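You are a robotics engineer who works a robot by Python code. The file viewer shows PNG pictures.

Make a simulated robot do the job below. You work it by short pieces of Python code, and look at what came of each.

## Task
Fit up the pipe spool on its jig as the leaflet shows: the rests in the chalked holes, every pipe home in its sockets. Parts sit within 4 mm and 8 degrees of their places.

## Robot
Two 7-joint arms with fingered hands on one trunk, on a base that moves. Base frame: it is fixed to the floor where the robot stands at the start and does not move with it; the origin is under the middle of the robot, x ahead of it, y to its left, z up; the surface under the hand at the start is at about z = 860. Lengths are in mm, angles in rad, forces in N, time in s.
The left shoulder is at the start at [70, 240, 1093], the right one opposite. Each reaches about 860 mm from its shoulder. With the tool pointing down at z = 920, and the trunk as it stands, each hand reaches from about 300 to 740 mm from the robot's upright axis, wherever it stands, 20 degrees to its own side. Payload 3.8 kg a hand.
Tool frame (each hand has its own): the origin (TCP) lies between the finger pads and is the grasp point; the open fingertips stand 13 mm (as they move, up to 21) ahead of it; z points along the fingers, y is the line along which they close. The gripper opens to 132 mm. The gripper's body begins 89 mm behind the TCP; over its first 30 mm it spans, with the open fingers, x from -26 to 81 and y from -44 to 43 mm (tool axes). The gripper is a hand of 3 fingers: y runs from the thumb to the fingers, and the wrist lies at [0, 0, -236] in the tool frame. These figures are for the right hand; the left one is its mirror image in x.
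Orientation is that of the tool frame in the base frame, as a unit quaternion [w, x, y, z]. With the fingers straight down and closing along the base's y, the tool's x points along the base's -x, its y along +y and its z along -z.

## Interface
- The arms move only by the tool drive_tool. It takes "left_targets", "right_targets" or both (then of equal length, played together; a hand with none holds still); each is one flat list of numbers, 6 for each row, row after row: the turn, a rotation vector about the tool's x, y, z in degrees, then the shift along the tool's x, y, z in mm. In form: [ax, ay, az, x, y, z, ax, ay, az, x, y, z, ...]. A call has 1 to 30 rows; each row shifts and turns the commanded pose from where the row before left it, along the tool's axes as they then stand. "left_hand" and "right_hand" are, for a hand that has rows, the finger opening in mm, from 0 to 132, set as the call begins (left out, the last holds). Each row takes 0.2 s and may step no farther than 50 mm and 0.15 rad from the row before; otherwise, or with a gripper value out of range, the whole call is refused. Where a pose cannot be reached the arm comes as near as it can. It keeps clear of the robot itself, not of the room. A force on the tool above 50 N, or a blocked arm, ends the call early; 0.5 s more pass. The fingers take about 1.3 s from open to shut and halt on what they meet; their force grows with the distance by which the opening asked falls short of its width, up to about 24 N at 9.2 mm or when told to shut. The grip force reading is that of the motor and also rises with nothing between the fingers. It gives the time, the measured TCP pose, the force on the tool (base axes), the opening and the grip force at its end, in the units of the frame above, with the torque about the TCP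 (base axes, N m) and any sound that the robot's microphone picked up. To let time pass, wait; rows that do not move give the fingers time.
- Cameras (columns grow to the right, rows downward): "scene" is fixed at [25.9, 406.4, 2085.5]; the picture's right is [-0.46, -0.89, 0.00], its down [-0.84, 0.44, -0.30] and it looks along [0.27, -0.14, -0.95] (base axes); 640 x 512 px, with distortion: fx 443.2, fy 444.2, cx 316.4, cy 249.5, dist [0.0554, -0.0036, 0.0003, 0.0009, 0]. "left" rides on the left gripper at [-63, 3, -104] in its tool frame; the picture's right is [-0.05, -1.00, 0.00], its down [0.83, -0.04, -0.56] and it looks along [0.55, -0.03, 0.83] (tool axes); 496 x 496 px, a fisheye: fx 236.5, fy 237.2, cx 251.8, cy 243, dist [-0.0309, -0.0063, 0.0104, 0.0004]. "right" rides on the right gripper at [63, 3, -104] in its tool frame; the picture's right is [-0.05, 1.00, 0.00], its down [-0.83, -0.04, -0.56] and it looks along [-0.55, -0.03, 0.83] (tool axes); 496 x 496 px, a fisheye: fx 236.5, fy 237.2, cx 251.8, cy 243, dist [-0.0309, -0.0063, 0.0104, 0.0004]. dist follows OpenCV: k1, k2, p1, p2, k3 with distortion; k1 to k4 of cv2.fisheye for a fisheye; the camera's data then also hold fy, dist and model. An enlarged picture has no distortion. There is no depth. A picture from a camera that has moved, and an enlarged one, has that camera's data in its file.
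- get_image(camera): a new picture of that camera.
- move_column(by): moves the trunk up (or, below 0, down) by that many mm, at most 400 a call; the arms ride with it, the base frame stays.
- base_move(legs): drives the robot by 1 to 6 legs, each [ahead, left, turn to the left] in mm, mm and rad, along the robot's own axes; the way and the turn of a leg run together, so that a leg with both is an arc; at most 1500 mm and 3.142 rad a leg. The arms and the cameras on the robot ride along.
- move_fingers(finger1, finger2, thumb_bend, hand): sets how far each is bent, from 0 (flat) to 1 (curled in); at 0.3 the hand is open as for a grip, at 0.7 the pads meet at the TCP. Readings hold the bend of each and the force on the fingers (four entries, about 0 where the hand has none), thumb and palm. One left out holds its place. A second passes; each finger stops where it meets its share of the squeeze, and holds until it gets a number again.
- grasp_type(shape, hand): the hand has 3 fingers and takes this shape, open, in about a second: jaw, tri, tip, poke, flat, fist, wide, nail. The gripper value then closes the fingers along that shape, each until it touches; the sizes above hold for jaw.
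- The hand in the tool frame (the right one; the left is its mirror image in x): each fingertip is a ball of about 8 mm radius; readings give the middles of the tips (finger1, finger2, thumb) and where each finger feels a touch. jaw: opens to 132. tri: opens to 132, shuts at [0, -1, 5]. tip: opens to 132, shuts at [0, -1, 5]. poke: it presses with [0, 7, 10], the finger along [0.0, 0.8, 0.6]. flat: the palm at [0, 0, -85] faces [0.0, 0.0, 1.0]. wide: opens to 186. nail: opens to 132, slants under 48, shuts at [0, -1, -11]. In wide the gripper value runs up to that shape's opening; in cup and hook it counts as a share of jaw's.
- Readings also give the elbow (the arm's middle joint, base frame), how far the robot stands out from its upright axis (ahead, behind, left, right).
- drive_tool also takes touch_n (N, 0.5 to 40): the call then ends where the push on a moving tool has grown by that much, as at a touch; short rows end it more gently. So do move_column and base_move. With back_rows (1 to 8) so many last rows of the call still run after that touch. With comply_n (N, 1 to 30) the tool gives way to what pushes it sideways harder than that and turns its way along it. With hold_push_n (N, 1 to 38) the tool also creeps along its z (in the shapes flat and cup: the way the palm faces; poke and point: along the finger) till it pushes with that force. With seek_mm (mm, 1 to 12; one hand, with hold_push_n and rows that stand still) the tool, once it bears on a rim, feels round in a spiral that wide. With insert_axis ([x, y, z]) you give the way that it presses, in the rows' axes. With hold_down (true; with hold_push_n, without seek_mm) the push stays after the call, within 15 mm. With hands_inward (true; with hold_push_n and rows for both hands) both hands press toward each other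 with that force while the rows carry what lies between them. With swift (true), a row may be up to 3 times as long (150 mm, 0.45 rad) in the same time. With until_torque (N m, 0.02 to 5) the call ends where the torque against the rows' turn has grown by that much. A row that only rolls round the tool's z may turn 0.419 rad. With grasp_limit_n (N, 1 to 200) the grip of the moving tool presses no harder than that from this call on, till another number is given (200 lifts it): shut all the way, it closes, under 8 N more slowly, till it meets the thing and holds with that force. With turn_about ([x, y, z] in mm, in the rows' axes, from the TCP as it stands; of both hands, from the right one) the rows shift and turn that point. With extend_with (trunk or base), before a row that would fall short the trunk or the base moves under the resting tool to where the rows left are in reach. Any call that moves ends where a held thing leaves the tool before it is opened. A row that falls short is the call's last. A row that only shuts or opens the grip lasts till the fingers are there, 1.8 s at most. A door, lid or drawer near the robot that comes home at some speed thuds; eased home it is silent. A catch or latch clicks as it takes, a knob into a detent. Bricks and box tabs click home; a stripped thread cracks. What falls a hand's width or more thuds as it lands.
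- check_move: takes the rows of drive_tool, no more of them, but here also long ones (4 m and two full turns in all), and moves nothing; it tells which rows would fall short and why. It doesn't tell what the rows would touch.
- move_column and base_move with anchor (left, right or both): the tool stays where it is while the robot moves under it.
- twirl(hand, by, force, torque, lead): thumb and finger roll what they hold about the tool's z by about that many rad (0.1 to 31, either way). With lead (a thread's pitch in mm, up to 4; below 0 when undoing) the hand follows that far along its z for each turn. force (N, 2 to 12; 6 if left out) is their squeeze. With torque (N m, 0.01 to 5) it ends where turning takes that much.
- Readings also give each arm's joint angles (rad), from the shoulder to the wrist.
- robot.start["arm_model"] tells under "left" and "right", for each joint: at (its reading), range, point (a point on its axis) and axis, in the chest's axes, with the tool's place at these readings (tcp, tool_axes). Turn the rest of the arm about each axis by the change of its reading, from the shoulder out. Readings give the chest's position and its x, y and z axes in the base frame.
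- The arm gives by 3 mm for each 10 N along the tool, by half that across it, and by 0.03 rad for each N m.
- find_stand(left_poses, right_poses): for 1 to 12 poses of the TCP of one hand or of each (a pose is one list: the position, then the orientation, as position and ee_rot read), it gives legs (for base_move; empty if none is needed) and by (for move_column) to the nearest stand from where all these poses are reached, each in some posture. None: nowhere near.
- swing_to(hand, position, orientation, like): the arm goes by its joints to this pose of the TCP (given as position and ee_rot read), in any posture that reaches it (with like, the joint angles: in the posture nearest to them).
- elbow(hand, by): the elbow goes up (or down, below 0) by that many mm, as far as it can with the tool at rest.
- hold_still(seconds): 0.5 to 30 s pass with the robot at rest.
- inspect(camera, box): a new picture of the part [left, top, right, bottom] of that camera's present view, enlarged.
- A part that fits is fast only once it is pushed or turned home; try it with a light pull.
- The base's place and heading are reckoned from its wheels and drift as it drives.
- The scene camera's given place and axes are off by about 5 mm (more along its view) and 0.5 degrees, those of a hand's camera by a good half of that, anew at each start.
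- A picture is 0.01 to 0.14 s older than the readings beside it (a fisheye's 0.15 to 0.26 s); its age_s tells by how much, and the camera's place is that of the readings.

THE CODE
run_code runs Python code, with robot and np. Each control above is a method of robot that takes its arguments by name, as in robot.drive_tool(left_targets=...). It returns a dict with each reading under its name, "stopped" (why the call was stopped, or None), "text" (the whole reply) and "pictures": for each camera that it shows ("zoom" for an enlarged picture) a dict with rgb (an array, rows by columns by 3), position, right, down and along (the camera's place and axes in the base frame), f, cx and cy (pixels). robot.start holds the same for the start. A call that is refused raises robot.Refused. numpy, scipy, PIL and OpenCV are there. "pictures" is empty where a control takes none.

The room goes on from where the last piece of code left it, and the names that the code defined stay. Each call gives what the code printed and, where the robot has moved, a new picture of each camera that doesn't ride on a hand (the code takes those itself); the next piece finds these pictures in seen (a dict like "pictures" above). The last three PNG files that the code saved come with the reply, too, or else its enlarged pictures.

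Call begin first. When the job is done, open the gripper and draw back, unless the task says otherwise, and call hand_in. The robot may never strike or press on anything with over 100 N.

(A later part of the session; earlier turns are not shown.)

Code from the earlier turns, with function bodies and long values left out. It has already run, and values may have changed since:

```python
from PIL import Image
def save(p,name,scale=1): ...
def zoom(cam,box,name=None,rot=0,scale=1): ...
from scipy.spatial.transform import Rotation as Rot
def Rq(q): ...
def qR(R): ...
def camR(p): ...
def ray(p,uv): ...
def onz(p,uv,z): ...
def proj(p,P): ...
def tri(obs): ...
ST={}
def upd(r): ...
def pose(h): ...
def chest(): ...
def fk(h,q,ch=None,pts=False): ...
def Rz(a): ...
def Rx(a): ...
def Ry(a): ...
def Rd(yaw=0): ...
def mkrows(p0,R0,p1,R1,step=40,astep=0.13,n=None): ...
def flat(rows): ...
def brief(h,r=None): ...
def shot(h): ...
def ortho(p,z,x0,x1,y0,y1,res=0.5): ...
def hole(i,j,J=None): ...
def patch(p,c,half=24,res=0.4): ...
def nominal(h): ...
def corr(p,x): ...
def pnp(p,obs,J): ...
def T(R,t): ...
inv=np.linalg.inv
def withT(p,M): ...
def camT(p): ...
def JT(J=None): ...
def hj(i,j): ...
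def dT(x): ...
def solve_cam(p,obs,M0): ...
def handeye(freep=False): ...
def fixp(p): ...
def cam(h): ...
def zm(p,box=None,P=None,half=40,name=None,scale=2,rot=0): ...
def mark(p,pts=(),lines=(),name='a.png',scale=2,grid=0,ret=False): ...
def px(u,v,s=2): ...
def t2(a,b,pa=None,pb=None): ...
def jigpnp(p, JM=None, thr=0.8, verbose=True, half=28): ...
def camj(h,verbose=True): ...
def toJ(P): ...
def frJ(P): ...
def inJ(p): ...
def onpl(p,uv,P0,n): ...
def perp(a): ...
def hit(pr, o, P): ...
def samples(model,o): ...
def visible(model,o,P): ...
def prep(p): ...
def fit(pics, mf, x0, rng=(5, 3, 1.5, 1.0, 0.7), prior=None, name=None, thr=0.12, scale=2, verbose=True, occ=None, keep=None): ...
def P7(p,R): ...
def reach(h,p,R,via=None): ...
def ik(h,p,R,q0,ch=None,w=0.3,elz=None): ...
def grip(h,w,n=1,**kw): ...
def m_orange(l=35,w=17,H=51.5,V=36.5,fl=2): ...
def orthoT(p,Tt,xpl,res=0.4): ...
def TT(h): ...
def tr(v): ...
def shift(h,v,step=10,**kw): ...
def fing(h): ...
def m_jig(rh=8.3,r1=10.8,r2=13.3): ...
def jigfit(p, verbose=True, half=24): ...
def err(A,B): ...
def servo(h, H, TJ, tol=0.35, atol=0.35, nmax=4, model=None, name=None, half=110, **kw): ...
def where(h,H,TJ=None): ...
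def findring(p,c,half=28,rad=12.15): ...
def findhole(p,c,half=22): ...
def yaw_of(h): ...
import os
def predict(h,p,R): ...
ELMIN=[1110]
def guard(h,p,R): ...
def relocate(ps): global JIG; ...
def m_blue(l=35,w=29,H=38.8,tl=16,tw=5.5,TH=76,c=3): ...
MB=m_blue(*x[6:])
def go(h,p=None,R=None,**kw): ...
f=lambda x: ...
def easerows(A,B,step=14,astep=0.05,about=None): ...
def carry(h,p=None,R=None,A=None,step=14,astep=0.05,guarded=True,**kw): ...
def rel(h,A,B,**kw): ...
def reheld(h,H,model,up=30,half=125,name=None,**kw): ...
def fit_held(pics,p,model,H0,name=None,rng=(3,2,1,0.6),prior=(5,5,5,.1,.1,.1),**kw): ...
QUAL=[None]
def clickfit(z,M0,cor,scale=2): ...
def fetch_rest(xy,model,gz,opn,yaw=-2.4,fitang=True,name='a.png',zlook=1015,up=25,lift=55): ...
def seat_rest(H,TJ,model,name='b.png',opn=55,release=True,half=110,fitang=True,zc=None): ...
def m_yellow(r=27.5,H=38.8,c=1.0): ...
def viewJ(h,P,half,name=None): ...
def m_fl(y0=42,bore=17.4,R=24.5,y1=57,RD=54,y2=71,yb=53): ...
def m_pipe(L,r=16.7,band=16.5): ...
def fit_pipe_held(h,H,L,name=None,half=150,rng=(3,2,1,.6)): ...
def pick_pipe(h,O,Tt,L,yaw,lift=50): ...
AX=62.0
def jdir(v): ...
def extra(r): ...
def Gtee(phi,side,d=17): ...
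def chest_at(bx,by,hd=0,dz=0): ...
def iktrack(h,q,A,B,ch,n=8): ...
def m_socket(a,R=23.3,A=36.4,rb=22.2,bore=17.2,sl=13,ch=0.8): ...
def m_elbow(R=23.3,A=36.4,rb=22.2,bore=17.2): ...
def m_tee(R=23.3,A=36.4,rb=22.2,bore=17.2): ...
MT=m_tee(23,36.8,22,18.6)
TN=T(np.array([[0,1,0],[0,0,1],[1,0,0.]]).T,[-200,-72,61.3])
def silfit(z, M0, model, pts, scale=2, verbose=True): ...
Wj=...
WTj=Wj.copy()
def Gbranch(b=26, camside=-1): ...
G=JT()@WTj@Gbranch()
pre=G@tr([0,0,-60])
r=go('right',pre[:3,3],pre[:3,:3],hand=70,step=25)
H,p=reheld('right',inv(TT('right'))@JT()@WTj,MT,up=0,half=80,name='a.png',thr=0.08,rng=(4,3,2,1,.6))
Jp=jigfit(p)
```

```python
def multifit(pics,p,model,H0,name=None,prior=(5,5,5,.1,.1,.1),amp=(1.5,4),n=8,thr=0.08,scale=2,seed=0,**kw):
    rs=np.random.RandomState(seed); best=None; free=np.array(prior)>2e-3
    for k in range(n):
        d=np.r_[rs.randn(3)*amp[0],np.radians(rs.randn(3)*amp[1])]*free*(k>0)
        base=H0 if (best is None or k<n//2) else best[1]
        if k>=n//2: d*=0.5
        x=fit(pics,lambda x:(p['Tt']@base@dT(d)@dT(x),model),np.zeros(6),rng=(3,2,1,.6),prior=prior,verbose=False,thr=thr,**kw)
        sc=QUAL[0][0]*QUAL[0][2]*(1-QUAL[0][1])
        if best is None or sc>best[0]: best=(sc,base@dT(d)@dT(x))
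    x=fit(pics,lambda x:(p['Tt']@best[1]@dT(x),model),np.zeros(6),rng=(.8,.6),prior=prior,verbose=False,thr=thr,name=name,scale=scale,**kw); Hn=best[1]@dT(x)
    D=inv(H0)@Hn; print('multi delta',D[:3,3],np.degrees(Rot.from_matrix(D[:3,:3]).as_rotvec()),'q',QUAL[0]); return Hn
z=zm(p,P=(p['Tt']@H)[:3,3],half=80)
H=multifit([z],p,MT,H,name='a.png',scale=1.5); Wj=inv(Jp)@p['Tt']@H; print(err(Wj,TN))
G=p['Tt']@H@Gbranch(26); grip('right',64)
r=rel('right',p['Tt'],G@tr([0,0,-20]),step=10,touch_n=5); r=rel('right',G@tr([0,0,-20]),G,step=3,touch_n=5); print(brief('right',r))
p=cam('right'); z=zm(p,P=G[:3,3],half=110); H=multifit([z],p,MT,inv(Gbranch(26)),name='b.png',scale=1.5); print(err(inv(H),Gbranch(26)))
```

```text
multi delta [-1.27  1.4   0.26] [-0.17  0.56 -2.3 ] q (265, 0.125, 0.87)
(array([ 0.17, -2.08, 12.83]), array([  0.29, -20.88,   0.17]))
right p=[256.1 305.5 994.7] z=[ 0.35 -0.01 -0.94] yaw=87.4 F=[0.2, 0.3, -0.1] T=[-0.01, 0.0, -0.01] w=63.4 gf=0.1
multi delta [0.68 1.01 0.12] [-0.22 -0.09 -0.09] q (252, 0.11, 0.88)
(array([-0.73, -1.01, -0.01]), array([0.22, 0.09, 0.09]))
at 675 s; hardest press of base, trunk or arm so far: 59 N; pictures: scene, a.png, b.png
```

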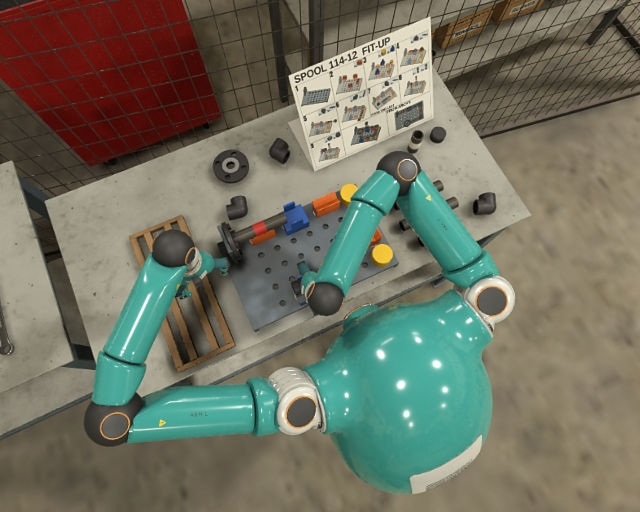

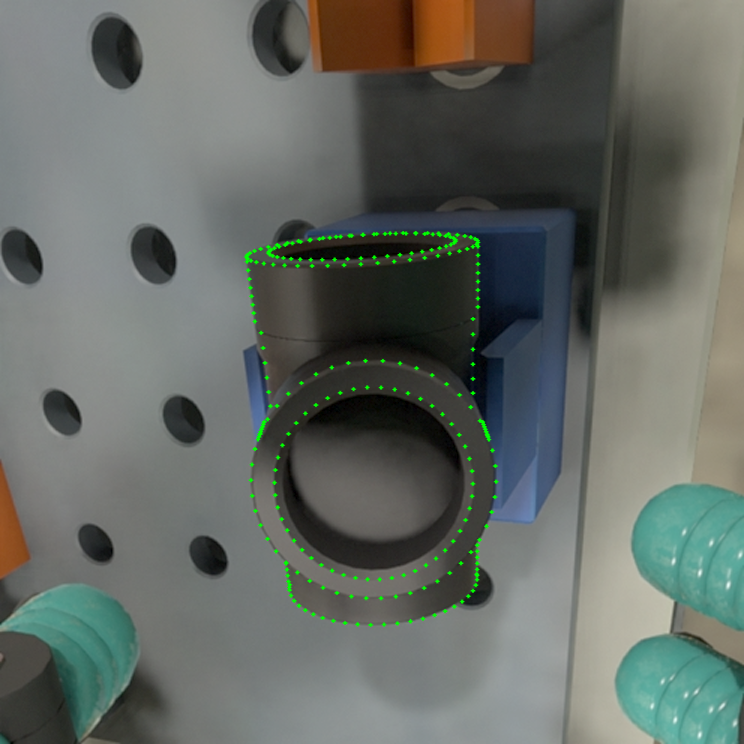

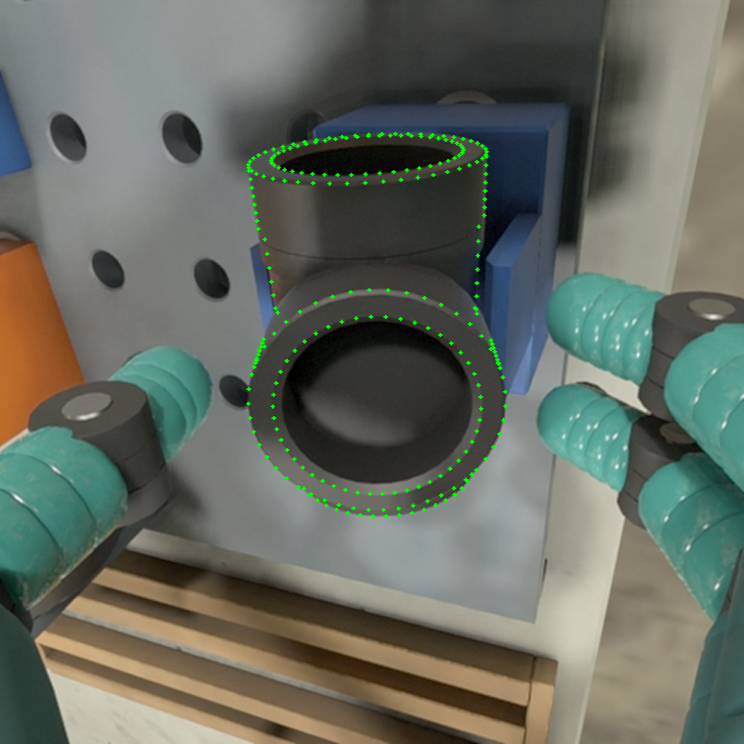

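```python
grip('right',0); print(fing('right'),ST.get('right_touch'))
r=carry('right',pose('right')[0]+[0,0,8],step=2); print(brief('right',r))
Wt=JT()@T(TN[:3,:3],[-200,-74,84]); G=Wt@inv(H); r=carry('right',G[:3,3],G[:3,:3],astep=0.03,touch_n=8); print(brief('right',r))
def reheld2(h,H,model,half=110,name=None,c=(0,0,0),**kw):
    p=cam(h); z=zm(p,P=(p['Tt']@H@np.r_[c,1])[:3],half=half); return multifit([z],p,model,H,name=name,**kw),p
H,p=reheld2('right',H,MT,name='a.png',c=(0,20,0),scale=1.5); print(fing('right')); Jp=jigfit(p); print(err(inv(Jp)@p['Tt']@H,TN))
```

```text
w=41.0 gf=24.2 ff=[11.1, 11.0, 0.0, 0.0, 21.4, 0.0] tips=[[12.1, 28.1, 5.3], [-12.4, 28.0, 5.1], [0.7, -29.4, 2.6]] [[10.0, 22.4, 5.4], [-8.6, 23.7, 5.5], [-0.1, -23.1, 4.6]]
right p=[ 254.6  306.3 1004.1] z=[ 0.35 -0.01 -0.94] yaw=87.4 F=[-0.6, -1.4, -5.9] T=[0.01, 0.07, -0.05] w=41.1 gf=24.1
right p=[ 266.   306.3 1003.9] z=[ 0.01  0.   -1.  ] yaw=87.7 F=[0.7, -0.4, -6.0] T=[0.01, 0.0, 0.0] w=41.1 gf=24.1
multi delta [-0.27  0.12 -0.02] [-0.86  0.68 -0.89] q (225, 0.11, 0.87)
w=41.1 gf=24.0 ff=[11.5, 11.0, 0.1, 0.1, 21.7, 0.1] tips=[[12.1, 28.1, 5.3], [-12.4, 28.0, 5.1], [-0.5, -28.7, 3.9]]
jig n 8 res 0.12 d at tcp [-0.1   1.65 -0.76]
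(array([ 1.08, -1.12, 20.47]), array([-0.91, -1.55,  0.72]))
at 682 s; hardest press of base, trunk or arm so far: 59 N; pictures: scene, a.png
```

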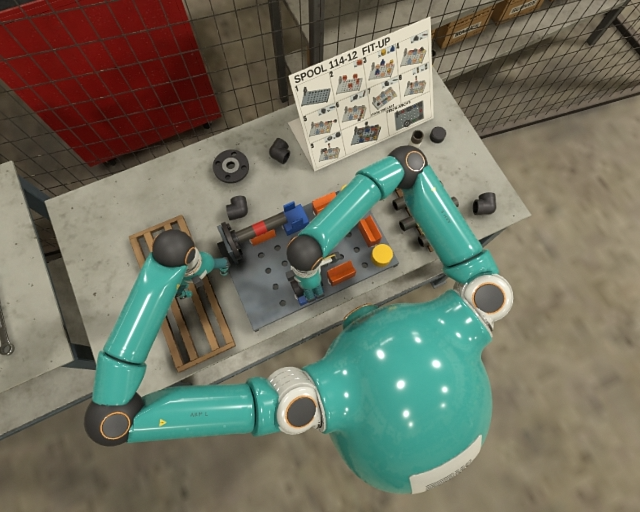

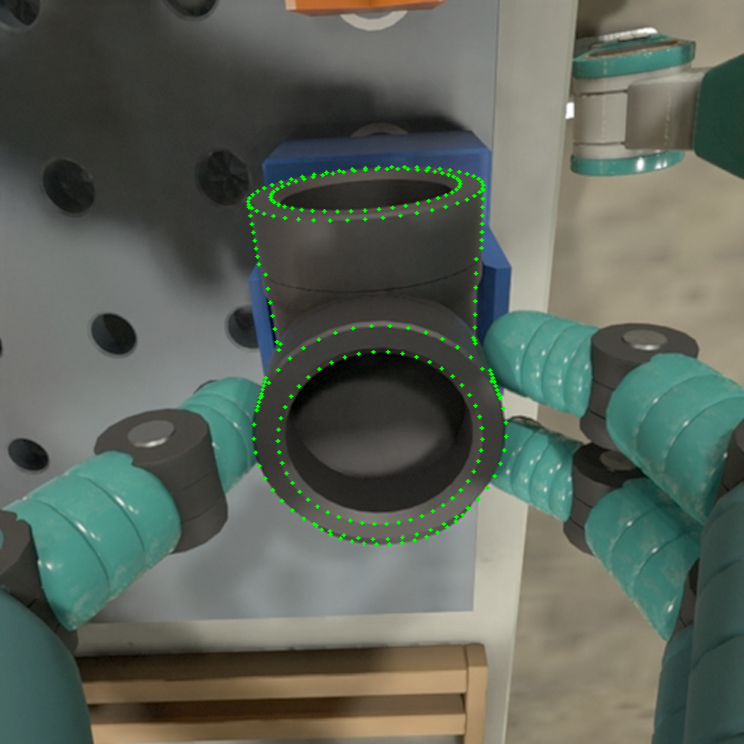

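```python
def putJ(h,H,WJ,**kw):
    G=JT()@WJ@inv(H); return carry(h,G[:3,3],G[:3,:3],**kw)
RT=TN[:3,:3]
putJ('right',H,T(RT,[-200,-74,112]),step=5); putJ('right',H,T(RT,[0,-143,112]),step=10)
H,p=reheld2('right',H,MT,c=(0,20,0),n=4)
p,Jp,H=servo('right',H,T(RT,[0.4,-143,88]),tol=0.6,atol=0.6,nmax=3)
r=rel('right',p['Tt'],Jp@T(RT,[0.4,-143,62])@inv(H),step=2,touch_n=3); print(brief('right',r)[:160])
H,p=reheld2('right',H,MT,c=(0,20,0),n=4,name='a.png',half=120); Jp=jigfit(p); print(err(inv(Jp)@p['Tt']@H,T(RT,[0,-143,62])),ST['right_mean force'])
```

```text
multi delta [-0.1  -0.42 -0.18] [ 0.28  0.54 -0.11] q (231, 0.123, 0.82)
jig n 9 res 0.05 d at tcp [-0.61  0.28 -0.67]
 err [-2.22  0.53 22.1 ] [-0.2   0.41  0.66]
 err [0.33 0.46 0.36] [ 0.1  -0.25 -0.34]
right p=[ 465.2  229.3 1004.3] z=[-0.01  0.02 -1.  ] yaw=86.3 F=[-1.1, -1.0, -5.2] T=[0.02, 0.04, 0.01] w=40.2 gf=24.3 STOP: stopped in row 6 (right hand): the 
multi delta [-0.82 -0.39 -0.17] [0.73 1.85 0.34] q (218, 0.115, 0.82)
jig n 9 res 0.05 d at tcp [-0.74 -0.24 -1.23]
(array([ 1.04, -0.53, 19.07]), array([0.43, 0.51, 1.53])) [-0.98, -0.28, -6.13]
at 695 s; hardest press of base, trunk or arm so far: 59 N; pictures: scene, a.png
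```

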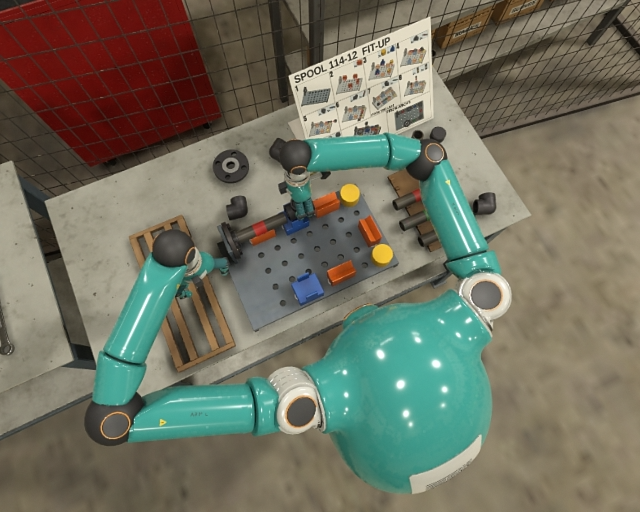

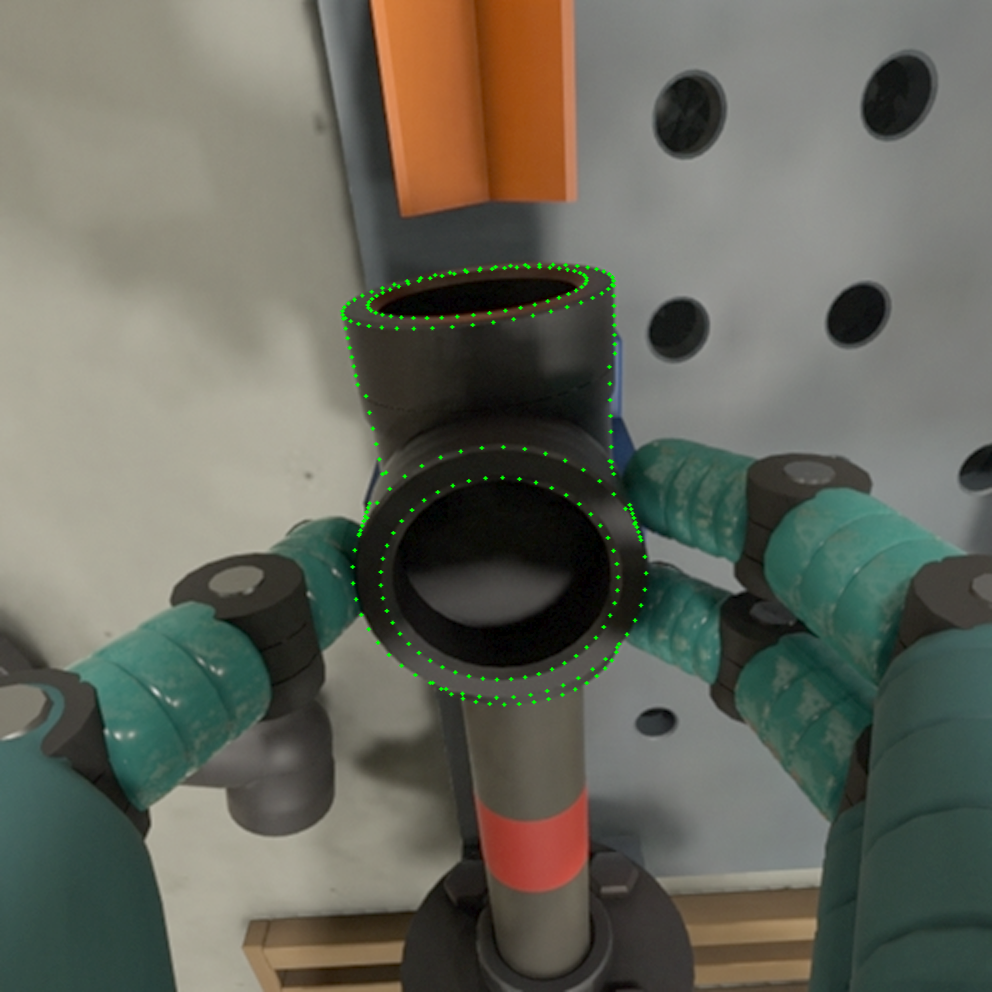

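```python
r=go('left',[350,440,1070],Rd(90)); Rl=Rz(40)@Rx(-20)@Rd(90); r=go('left',[365,360,1030],Rl); print(brief('left'),ST['left_joint angles'],ST['left_elbow'])
pl=cam('left'); Jl=jigfit(pl); zl=zm(pl,P=frJ([0,-130,70]),half=50,name='b.png'); ql=withT(zl,inv(Jl)@camT(zl))
z=zm(p,P=(p['Tt']@H@[0,20,0,1])[:3],half=120); qr=withT(z,inv(Jp)@camT(z))
Wj=multifit([ql,qr],{'Tt':np.eye(4)},MT,inv(Jp)@p['Tt']@H,name='a.png',scale=1.5,n=4); print(err(Wj,T(RT,[0,-143,62])))
x=fit([ql],lambda x:(T(Rz(-90+x[2]),[x[0],x[1],1.2]),MB),[0,-125,0],rng=(2,1,.6))
os.remove('b.png')
```

```text
left p=[ 364.4  359.8 1030.5] z=[ 0.22 -0.27 -0.94] yaw=129.9 F=[0.9, -0.4, -0.1] T=[-0.04, 0.01, -0.01] w=74.9 gf=0.0 [2.609, 1.484, -1.806, 2.306, -1.19, 1.094, 1.969] [189.1, 692.7, 1282.2]
jig n 9 res 0.07 d at tcp [-1.33  1.99 -0.26]
multi delta [0.01 1.07 0.82] [-0.36 -1.27  1.33] q (357, 0.138, 0.77)
(array([ 1.87, -0.5 , 20.14]), array([1.76, 0.17, 0.25]))
fit [1.31, -123.69, 0.66] n [125] med 0.098 in 0.86
at 700 s; hardest press of base, trunk or arm so far: 59 N; pictures: scene, a.png
```

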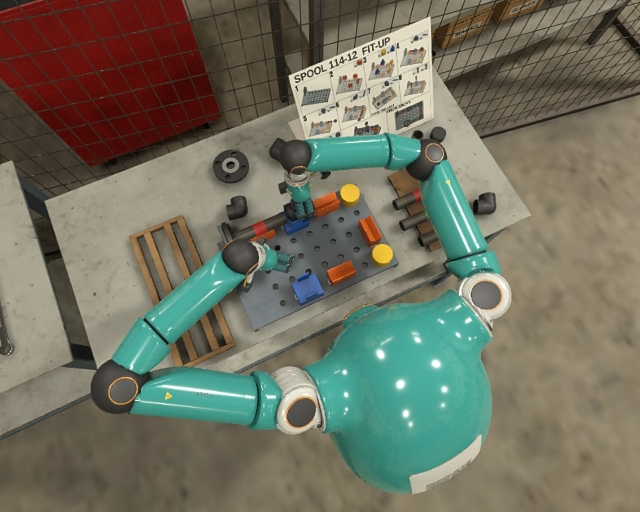

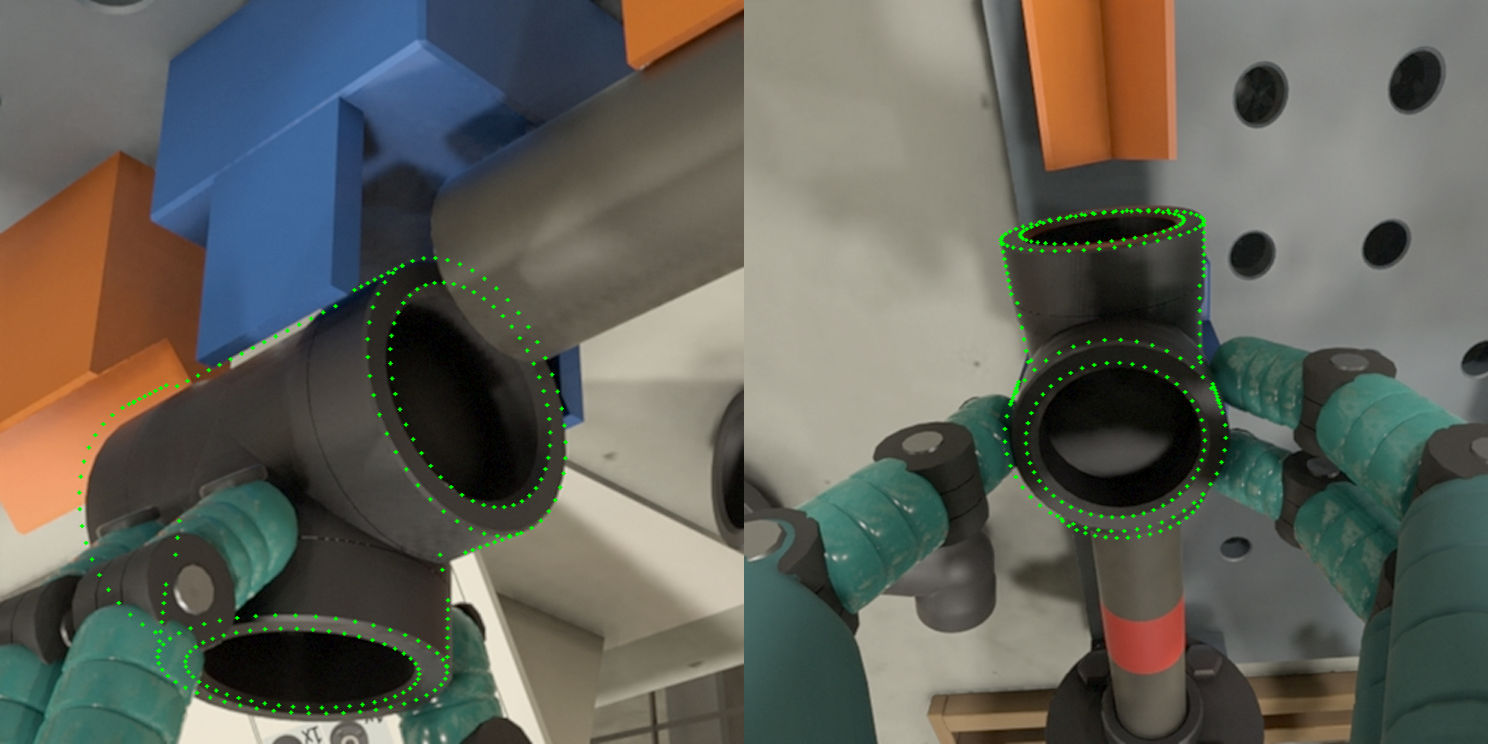

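```python
r=rel('right',p['Tt'],Jp@T(RT,[-0.2,-143,80])@inv(H),step=2,touch_n=5)
r=shift('right',[0,0,-19],step=1.5,touch_n=5); print(brief('right',r)[:160])
def both(H,model,PJ,half=50,c=(0,20,0),name='a.png',h='right',n=4,**kw):
    o='left' if h=='right' else 'right'
    p=cam(h); Jp=jigfit(p); z=zm(p,P=(p['Tt']@H@np.r_[c,1])[:3],half=120); H=multifit([z],p,model,H,n=n,**kw); W1=inv(Jp)@p['Tt']@H
    po=cam(o); Jo=jigfit(po); zo=zm(po,P=(Jo@np.r_[PJ,1])[:3],half=half); qo=withT(zo,inv(Jo)@camT(zo))
    W2=multifit([qo],{'Tt':np.eye(4)},model,W1,name=name,n=n,prior=(2,2,2,.04,.04,.04))
    return H,p,Jp,W1,W2
H,p,Jp,W1,W2=both(H,MT,[0,-125,62]); TT_=T(RT,[0,-125,62]); print(err(W1,TT_),err(W2,TT_),ST['right_mean force'])
```

```text
right p=[462.4 230.4 984.7] z=[ 0.    0.02 -1.  ] yaw=85.2 F=[0.5, -0.4, -4.7] T=[0.0, -0.02, 0.01] w=40.2 gf=23.5
jig n 9 res 0.06 d at tcp [-0.43 -0.63 -0.69]
multi delta [-0.27  0.3   0.22] [-0.5   0.03  0.32] q (229, 0.093, 0.79)
jig n 10 res 0.06 d at tcp [-1.45  1.94 -0.04]
multi delta [0.01 0.67 1.54] [-0.36  0.64 -0.34] q (179, 0.065, 0.9)
(array([ -0.01, -18.19,  -0.31]), array([ 0.64, -0.56,  0.51])) (array([  1.52, -18.18,   0.38]), array([ 0.3 , -0.93,  1.14])) [0.21, 0.53, -5.04]
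at 705 s; hardest press of base, trunk or arm so far: 59 N; pictures: scene, a.png
```

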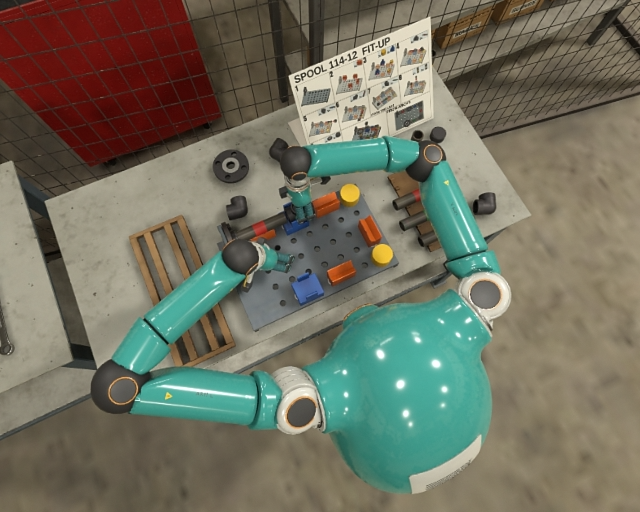

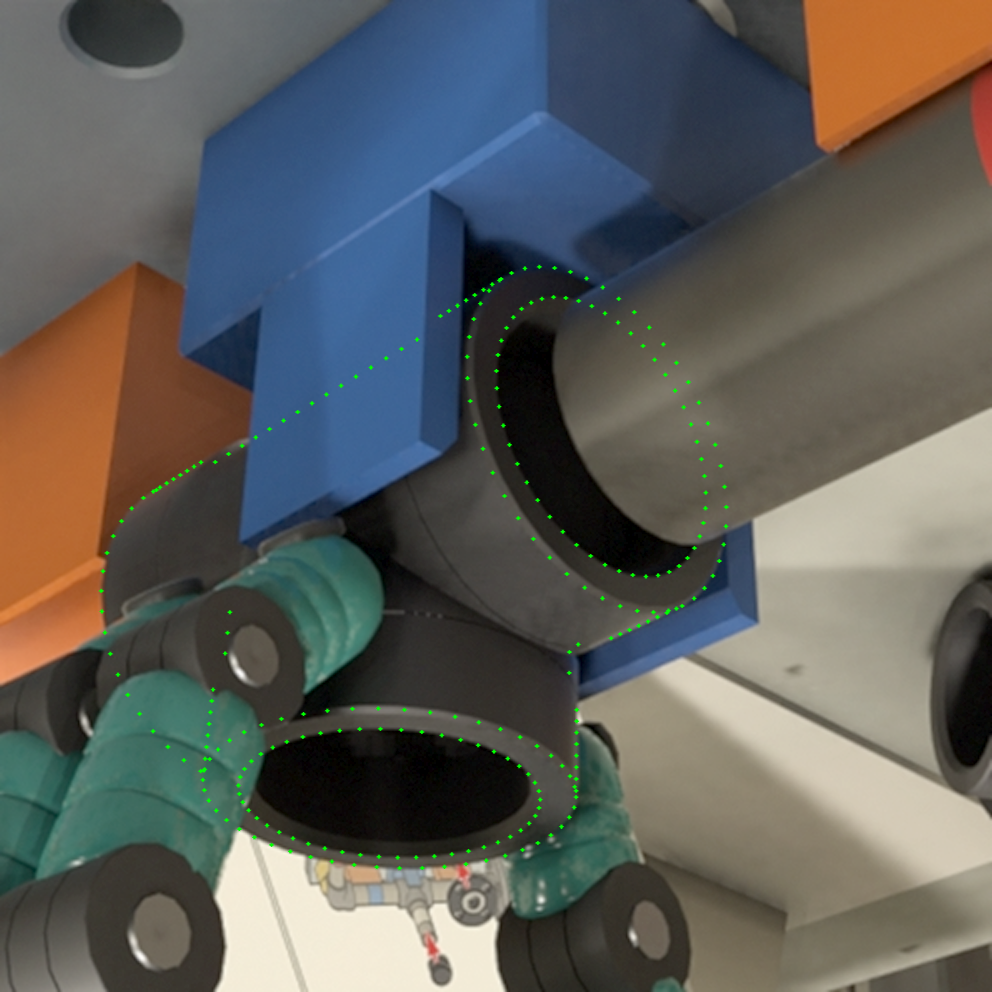

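```python
r=shift('right',jdir([0,25,0]),step=1.2,touch_n=8); print(brief('right',r)[:160],extra(r)[2:])
H,p,Jp,W1,W2=both(H,MT,[0,-115,62]); print(err(W1,TT_),err(W2,TT_),ST['right_mean force'])
```

```text
right p=[464.7 250.2 983.8] z=[-0.    0.01 -1.  ] yaw=84.7 F=[-0.1, -3.3, -3.3] T=[0.0, 0.03, -0.05] w=39.8 gf=24.4 STOP: stopped in row 21 (right hand): the fo ["stopped in row 21 (right hand): the force on the tool changed by as much as was asked; the commanded pose now lies on the row's line, as far along as the tool got"]
jig n 7 res 0.03 d at tcp [-0.52 -0.4  -1.03]
multi delta [-1.16 -0.08 -0.16] [ 1.05  0.88 -0.76] q (219, 0.11, 0.81)
jig n 9 res 0.07 d at tcp [-1.34  2.17 -0.28]
multi delta [0.23 1.57 1.31] [-1.06  0.03 -0.22] q (171, 0.101, 0.84)
(array([ 0.76,  0.45, -0.76]), array([-0.7 ,  0.79,  0.92])) (array([2.08, 0.72, 0.79]), array([-0.92, -0.27,  0.96])) [-0.49, -3.3, -3.12]
at 711 s; hardest press of base, trunk or arm so far: 59 N; pictures: scene, a.png
```

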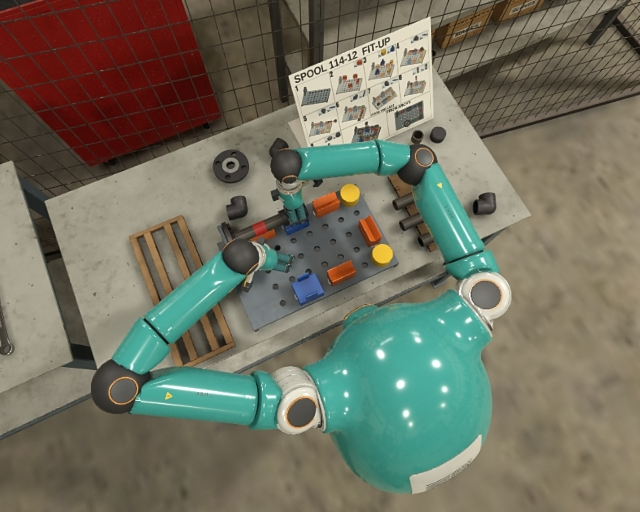

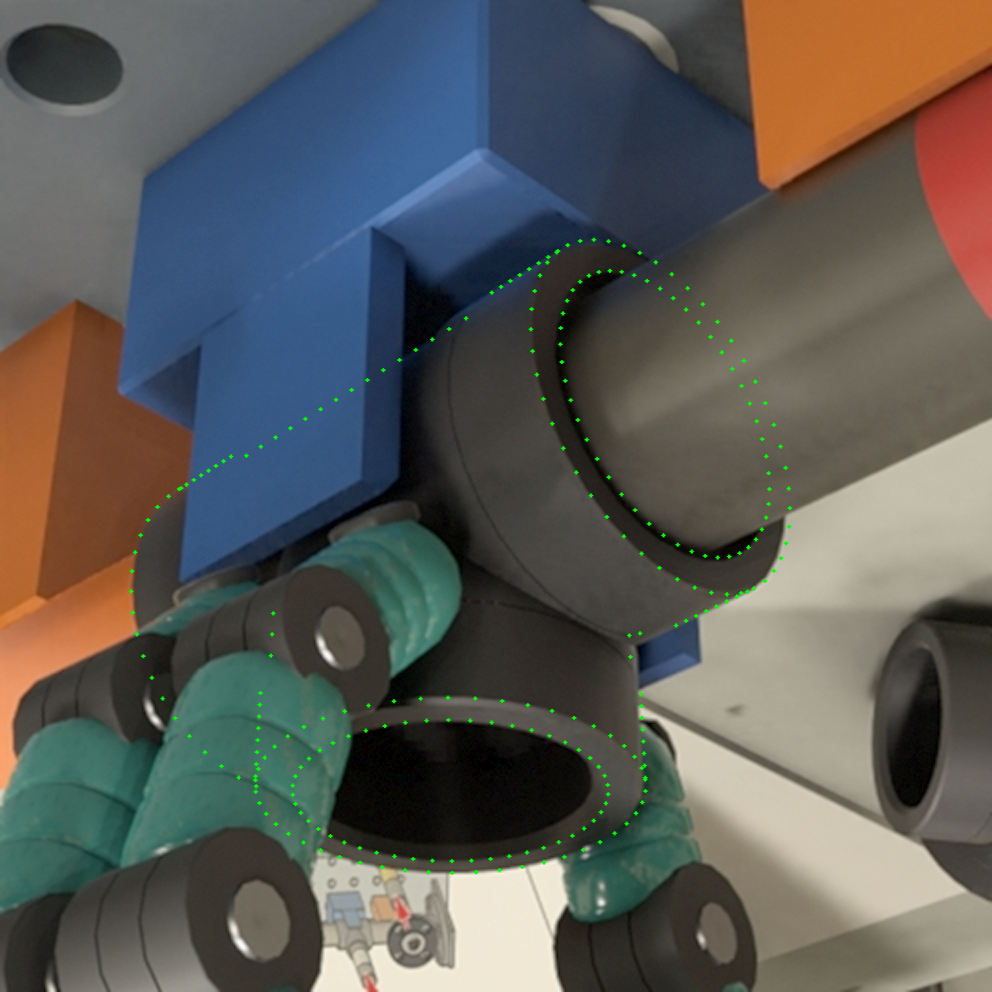

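```python
shift('right',jdir([0,-1.2,0.3]),step=1); grip('right',64); shift('right',[0,0,45],step=8)
r=go('left',[350,470,1070],Rd(60))
r=go('right',[430,150,1060]); r=go('right',[400,30,1060])
r=upd(robot.base_move(legs=[[-95,0,0]])); print(r['stopped'],ST['robot x, y, heading'])
ps=[]
r=go('right',[350,180,1060],Rd(87),hand=110); ps.append(cam('right'))
r=go('right',[330,250,1060],Rd(60)); ps.append(cam('right'))
r=go('right',[350,120,1060],Rd(70)); ps.append(cam('right')); ps.append(cam('left'))
relocate(ps); save(ps[0],'a.png',2)
```

```text
None [-136.0, 220.0, 0.002]
yaws [-2.19 -2.23 -2.31 -2.35] sd [0.57 0.65 0.38] JIG [466.38 372.51 892.49  -2.27  50.  ]
at 727 s; hardest press of base, trunk or arm so far: 59 N; pictures: scene, a.png
```

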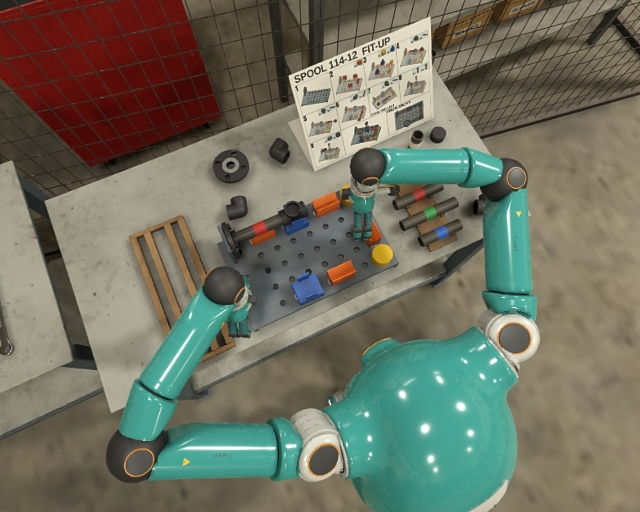

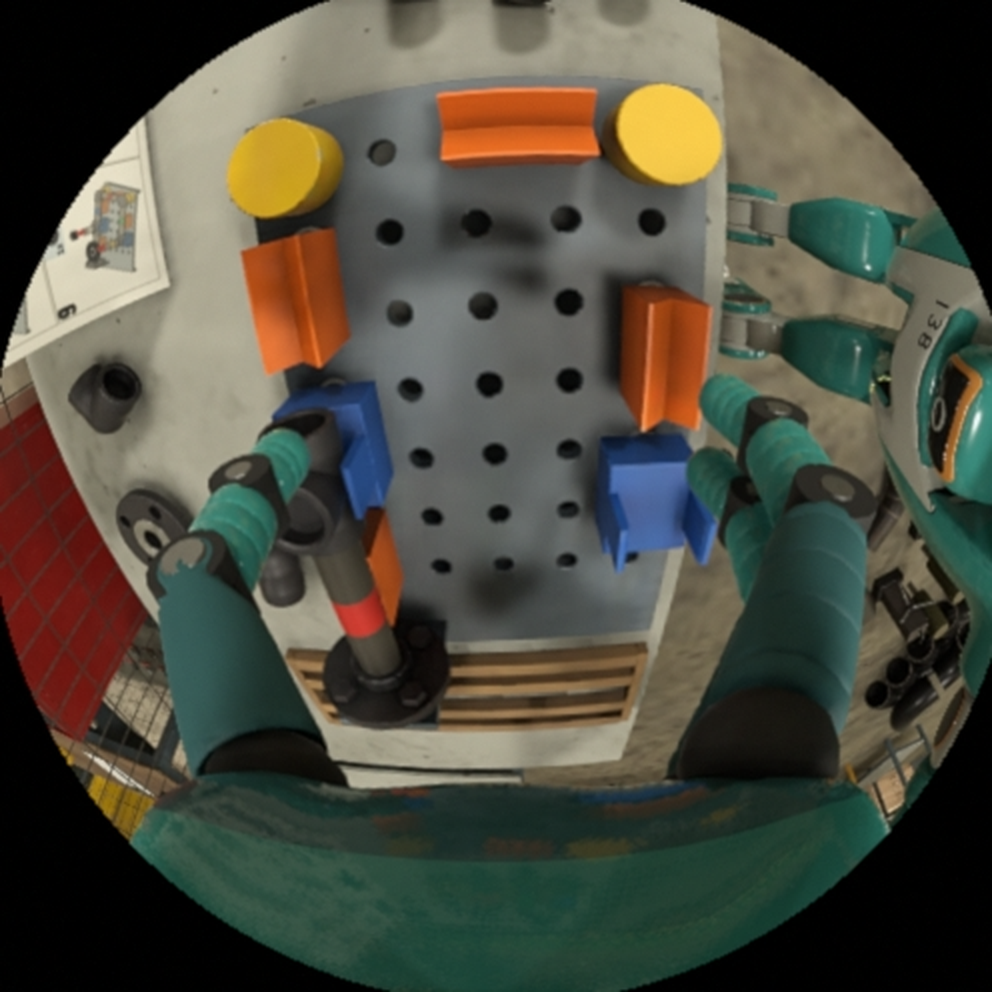

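```python
LB=128.3; LG=178.3
def locate_pipe(xy,L,yaw,name=None):
    h='right'; r=go(h,[xy[0],xy[1],975],Rd(yaw),hand=70); print(ST['right_joint angles'],ST['right_elbow'])
    p=cam(h); z=zm(p,P=[xy[0],xy[1],883],half=130)
    x=fit([z],lambda x:(T(Rz(x[3]),x[:3]),m_pipe(L)),[xy[0],xy[1],883,87.7],rng=(5,3,2,1,.7),name=name,scale=1.5,prior=[9,9,1,9]); return x,p
def pick_pipe(h,O,Tt,L,yaw,lift=50):
    G=T(Rd(yaw),[O[0],O[1],O[2]+3.5]); grip(h,45)
    r=rel(h,Tt,tr([0,0,30])@G,step=15)
    p=cam(h); x=fit([p],lambda x:(T(Rz(x[3]),x[:3]),m_pipe(L)),O,rng=(2,1,.7),prior=[3,3,1,2]); G=T(Rd(yaw-O[3]+x[3]),[x[0],x[1],x[2]+3.5])
    r=rel(h,p['Tt'],G,step=4,touch_n=5); print(brief(h,r))
    if r['stopped']: raise RuntimeError('touched')
    grip(h,0); print(fing(h))
    r=carry(h,pose(h)[0]+[0,0,lift],step=6); print(brief(h,r))
    return inv(G)@T(Rz(x[3]),x[:3])
r=go('right',[280,-60,1030],Rd(87))
x,p=locate_pipe([242.5,-108],LB,87.7,name='b.png')
H=pick_pipe('right',x,p['Tt'],LB,x[3])
H,p=fit_pipe_held('right',H,LB,name='a.png'); print(H); os.remove('b.png')
```

```text
[1.778, 1.813, -1.121, 2.211, 1.906, -1.588, -2.248] [30.0, -312.6, 1199.6]
fit [242.5, -108.31, 883.9, 87.97] n [208] med 0.208 in 0.58
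fit [242.73, -109.47, 884.59, 87.7] n [200] med 0.18 in 0.72
right p=[ 243.1 -108.7  887. ] z=[ 0.  0. -1.] yaw=87.6 F=[-0.3, 0.1, 0.4] T=[-0.01, -0.02, 0.02] w=44.0 gf=0.2
w=28.6 gf=24.1 ff=[10.8, 10.8, 0.0, 0.1, 21.6, 0.0] tips=[[11.4, 21.4, 5.2], [-11.7, 22.2, 4.9], [0.3, -21.4, 3.9]]
right p=[ 243.5 -109.1  938.1] z=[ 0.  0. -1.] yaw=87.6 F=[-0.4, 0.0, -3.4] T=[0.02, 0.02, 0.01] w=28.6 gf=23.8
held delta [0.33 0.3  1.15] [0.   0.34 0.01] q (350, 0.135, 0.85)
[[-1.    0.   -0.01 -0.33]
 [ 0.    1.    0.    0.3 ]
 [ 0.01 -0.   -1.    2.35]
 [ 0.    0.    0.    1.  ]]
at 741 s; hardest press of base, trunk or arm so far: 59 N; pictures: scene, a.png
```

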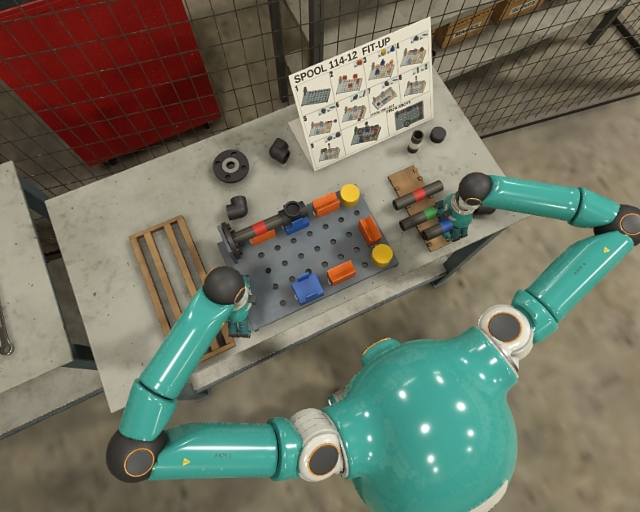

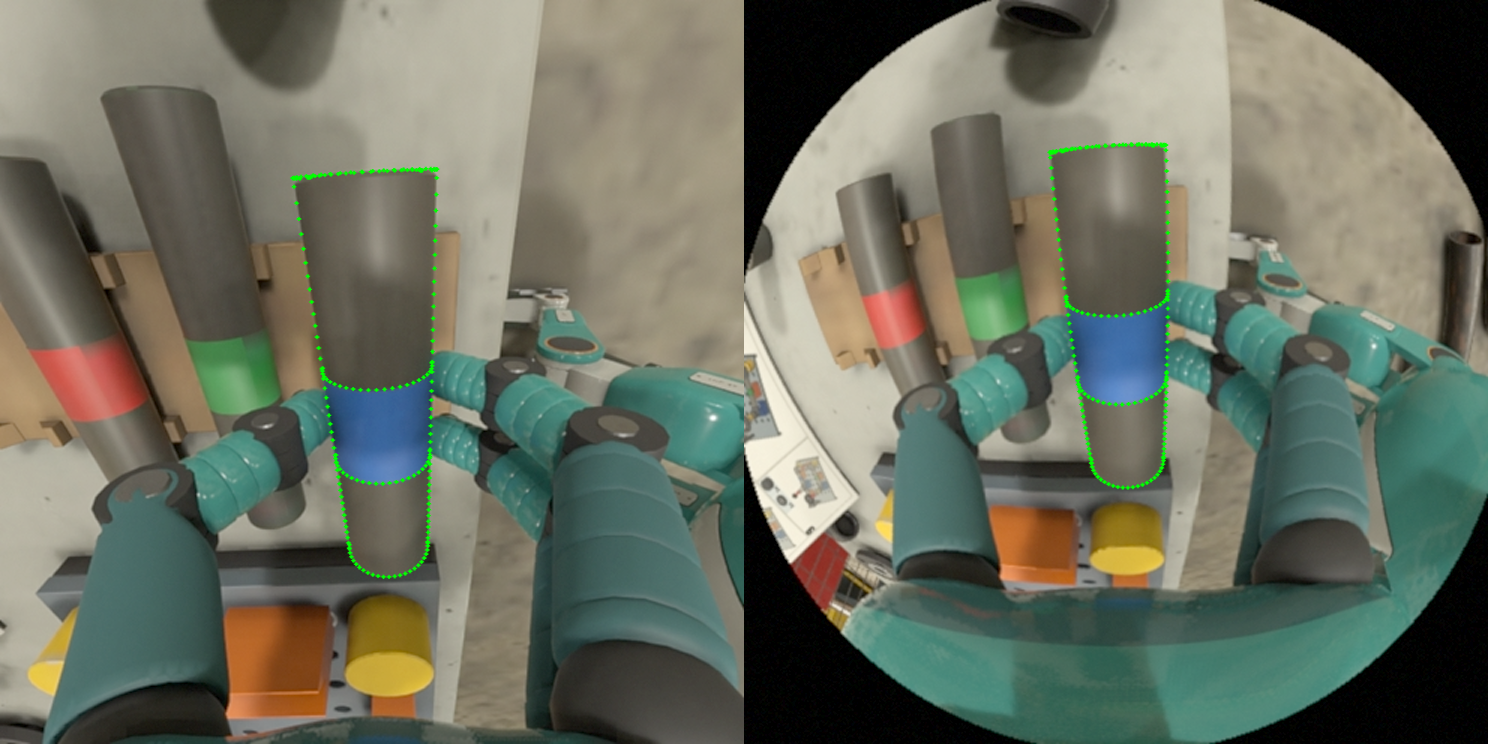

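```python
r=carry('right',[330,-90,985],step=10)
TJ=T(Rz(90),[0.4,-232.5,AX]); TH_=T(Rz(90),[0,-212.5,AX])
putJ('right',H,tr([0,-4,32])@TJ); print(ST['right_joint angles'],ST['right_elbow'])
H,p=fit_pipe_held('right',H,LB)
p,Jp,H=servo('right',H,tr([0,0,7])@TJ,tol=0.7,atol=0.4,nmax=3)
r=shift('right',[0,0,-11],step=1,touch_n=3.5); print(brief('right',r)[:140])
p,Jp,W=where('right',H,TJ)
if abs(W[2,3]-AX)<1.2:
    r=shift('right',jdir([0,27,0]),step=1.3,touch_n=8); print(brief('right',r)[:140],extra(r)[2:])
H,p=fit_pipe_held('right',H,LB,name='a.png'); Jp=jigfit(p); print(err(inv(Jp)@p['Tt']@H,TH_),ST['right_mean force'])
```

```text
[2.049, 0.754, -1.248, 1.206, 1.693, -1.716, -2.182] [252.6, -76.7, 1177.2]
held delta [-0.11 -0.02  0.31] [0.   1.08 0.17] q (424, 0.154, 0.72)
jig n 8 res 0.05 d at tcp [ 0.09 -1.05 -0.13]
 err [-0.79 -2.81 25.92] [-1.15 -0.58  0.07]
 err [-0.91 -0.02 -0.2 ] [-0.08  0.07  0.21]
 err [ 0.22 -0.69 -0.35] [-0.08  0.12  0.2 ]
 err [-0.12  0.81 -0.37] [-0.12  0.15 -0.29]
right p=[458.9 140.7 957.6] z=[-0.    0.02 -1.  ] yaw=87.3 F=[-1.0, 0.4, -3.2] T=[-0.02, 0.0, 0.02] w=28.3 gf=23.8 STOP: stopped in row 9 (r
 at [0.18 0.87 0.49] [-0.11  0.13 -0.26] F [-0.51, -0.18, -2.51] T [-0.01, -0.02, 0.01]
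right p=[459.4 161.4 957.1] z=[-0.    0.02 -1.  ] yaw=87.3 F=[-0.6, -3.5, -3.8] T=[-0.01, 0.02, 0.05] w=28.5 gf=24.3 STOP: stopped in row 21 ["stopped in row 21 (right hand): the force on the tool changed by as much as was asked; the commanded pose now lies on the row's line, as far along as the tool got"]
held delta [0.07 0.03 0.07] [0.   0.51 0.44] q (392, 0.118, 0.78)
jig n 8 res 0.05 d at tcp [ 0.35 -0.74 -0.41]
(array([1.19, 0.62, 0.84]), array([-0.54,  0.07,  0.16])) [-1.51, -2.93, -4.03]
at 762 s; hardest press of base, trunk or arm so far: 59 N; pictures: scene, a.png
```

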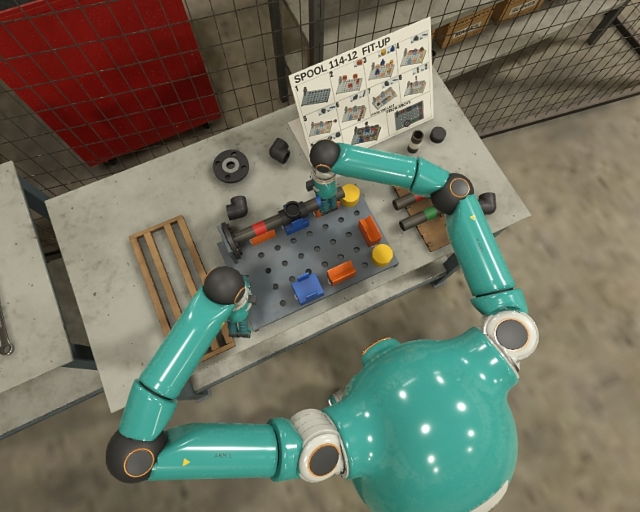

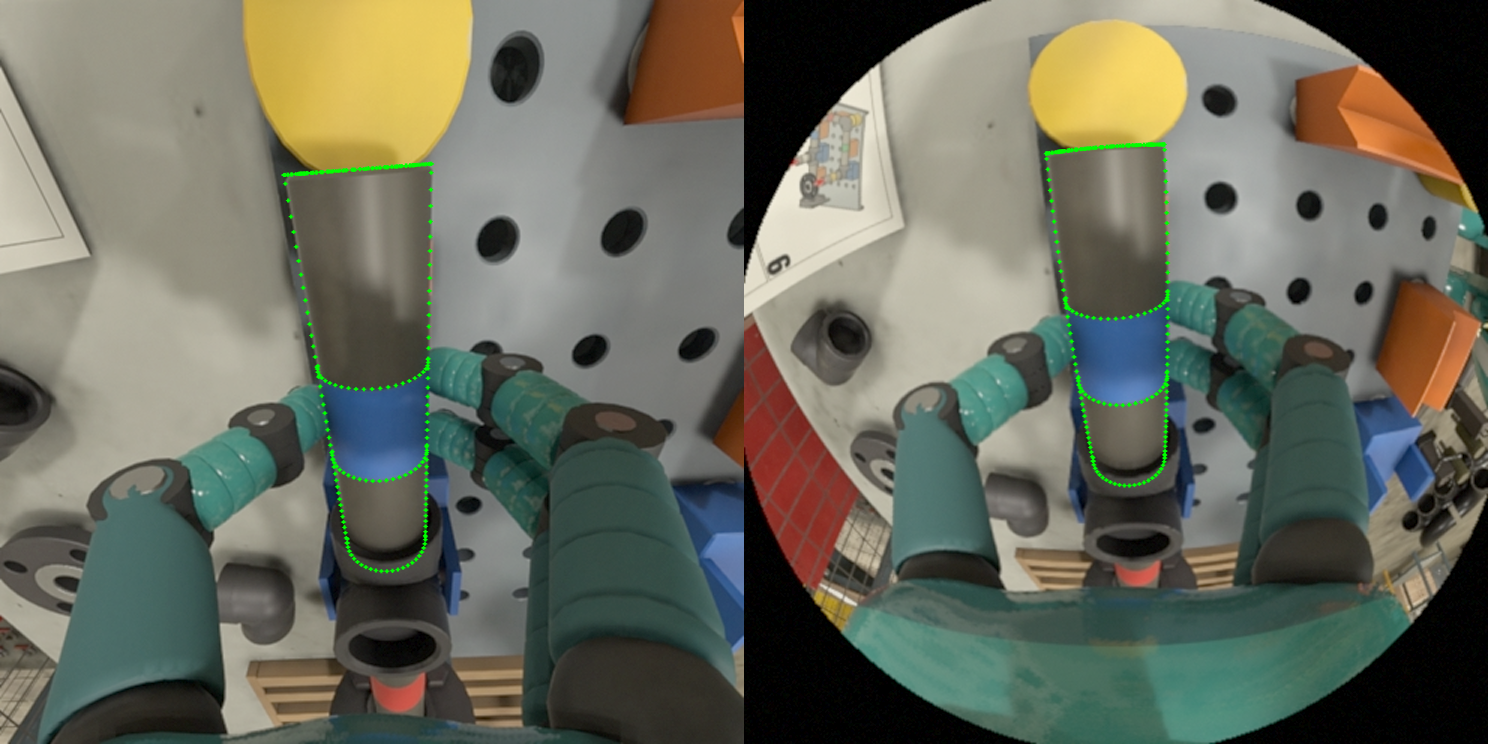

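```python
shift('right',jdir([0,-1.2,0]),step=1); grip('right',50); shift('right',[0,0,45],step=8); r=go('right',[400,0,1060]); r=go('right',[280,-200,1060],Rd(0))
r=go('left',[300,450,1080],Rd(0),hand=100)
r=upd(robot.base_move(legs=[[130,-120,0]])); print(r['stopped'],ST['robot x, y, heading'],ST['stands out'])
ps=[]
r=go('left',[420,280,1070],Rd(0)); ps.append(cam('left'))
r=go('left',[400,230,1070],Rd(-50)); ps.append(cam('left'))
r=go('left',[400,300,1070],Rd(50)); ps.append(cam('left'))
relocate(ps)
r=go('left',[520,290,1060],Ry(-15)@Rd(150)); print(ST['left_joint angles'],ST['left_elbow']); E1=cam('left'); save(E1,'a.png',2)
ze=[zm(E1,P=P,half=45) for P in ([590,377,883],[704,181,883],[716,334,880])]
Image.fromarray(np.hstack([q['rgb'] for q in ze])).save('b.png')
```

```text
None [-8.7, 100.0, 0.002] [523.0, 280.0, 531.0, 607.0]
yaws [-2.34 -2.34 -2.3 ] sd [0.48 0.45 0.27] JIG [467.22 371.57 892.48  -2.33  50.  ]
[2.62, 1.264, -1.873, 1.833, -1.227, 1.339, 2.054] [267.9, 517.7, 1296.5]
at 785 s; hardest press of base, trunk or arm so far: 59 N; pictures: scene, a.png, b.png
```

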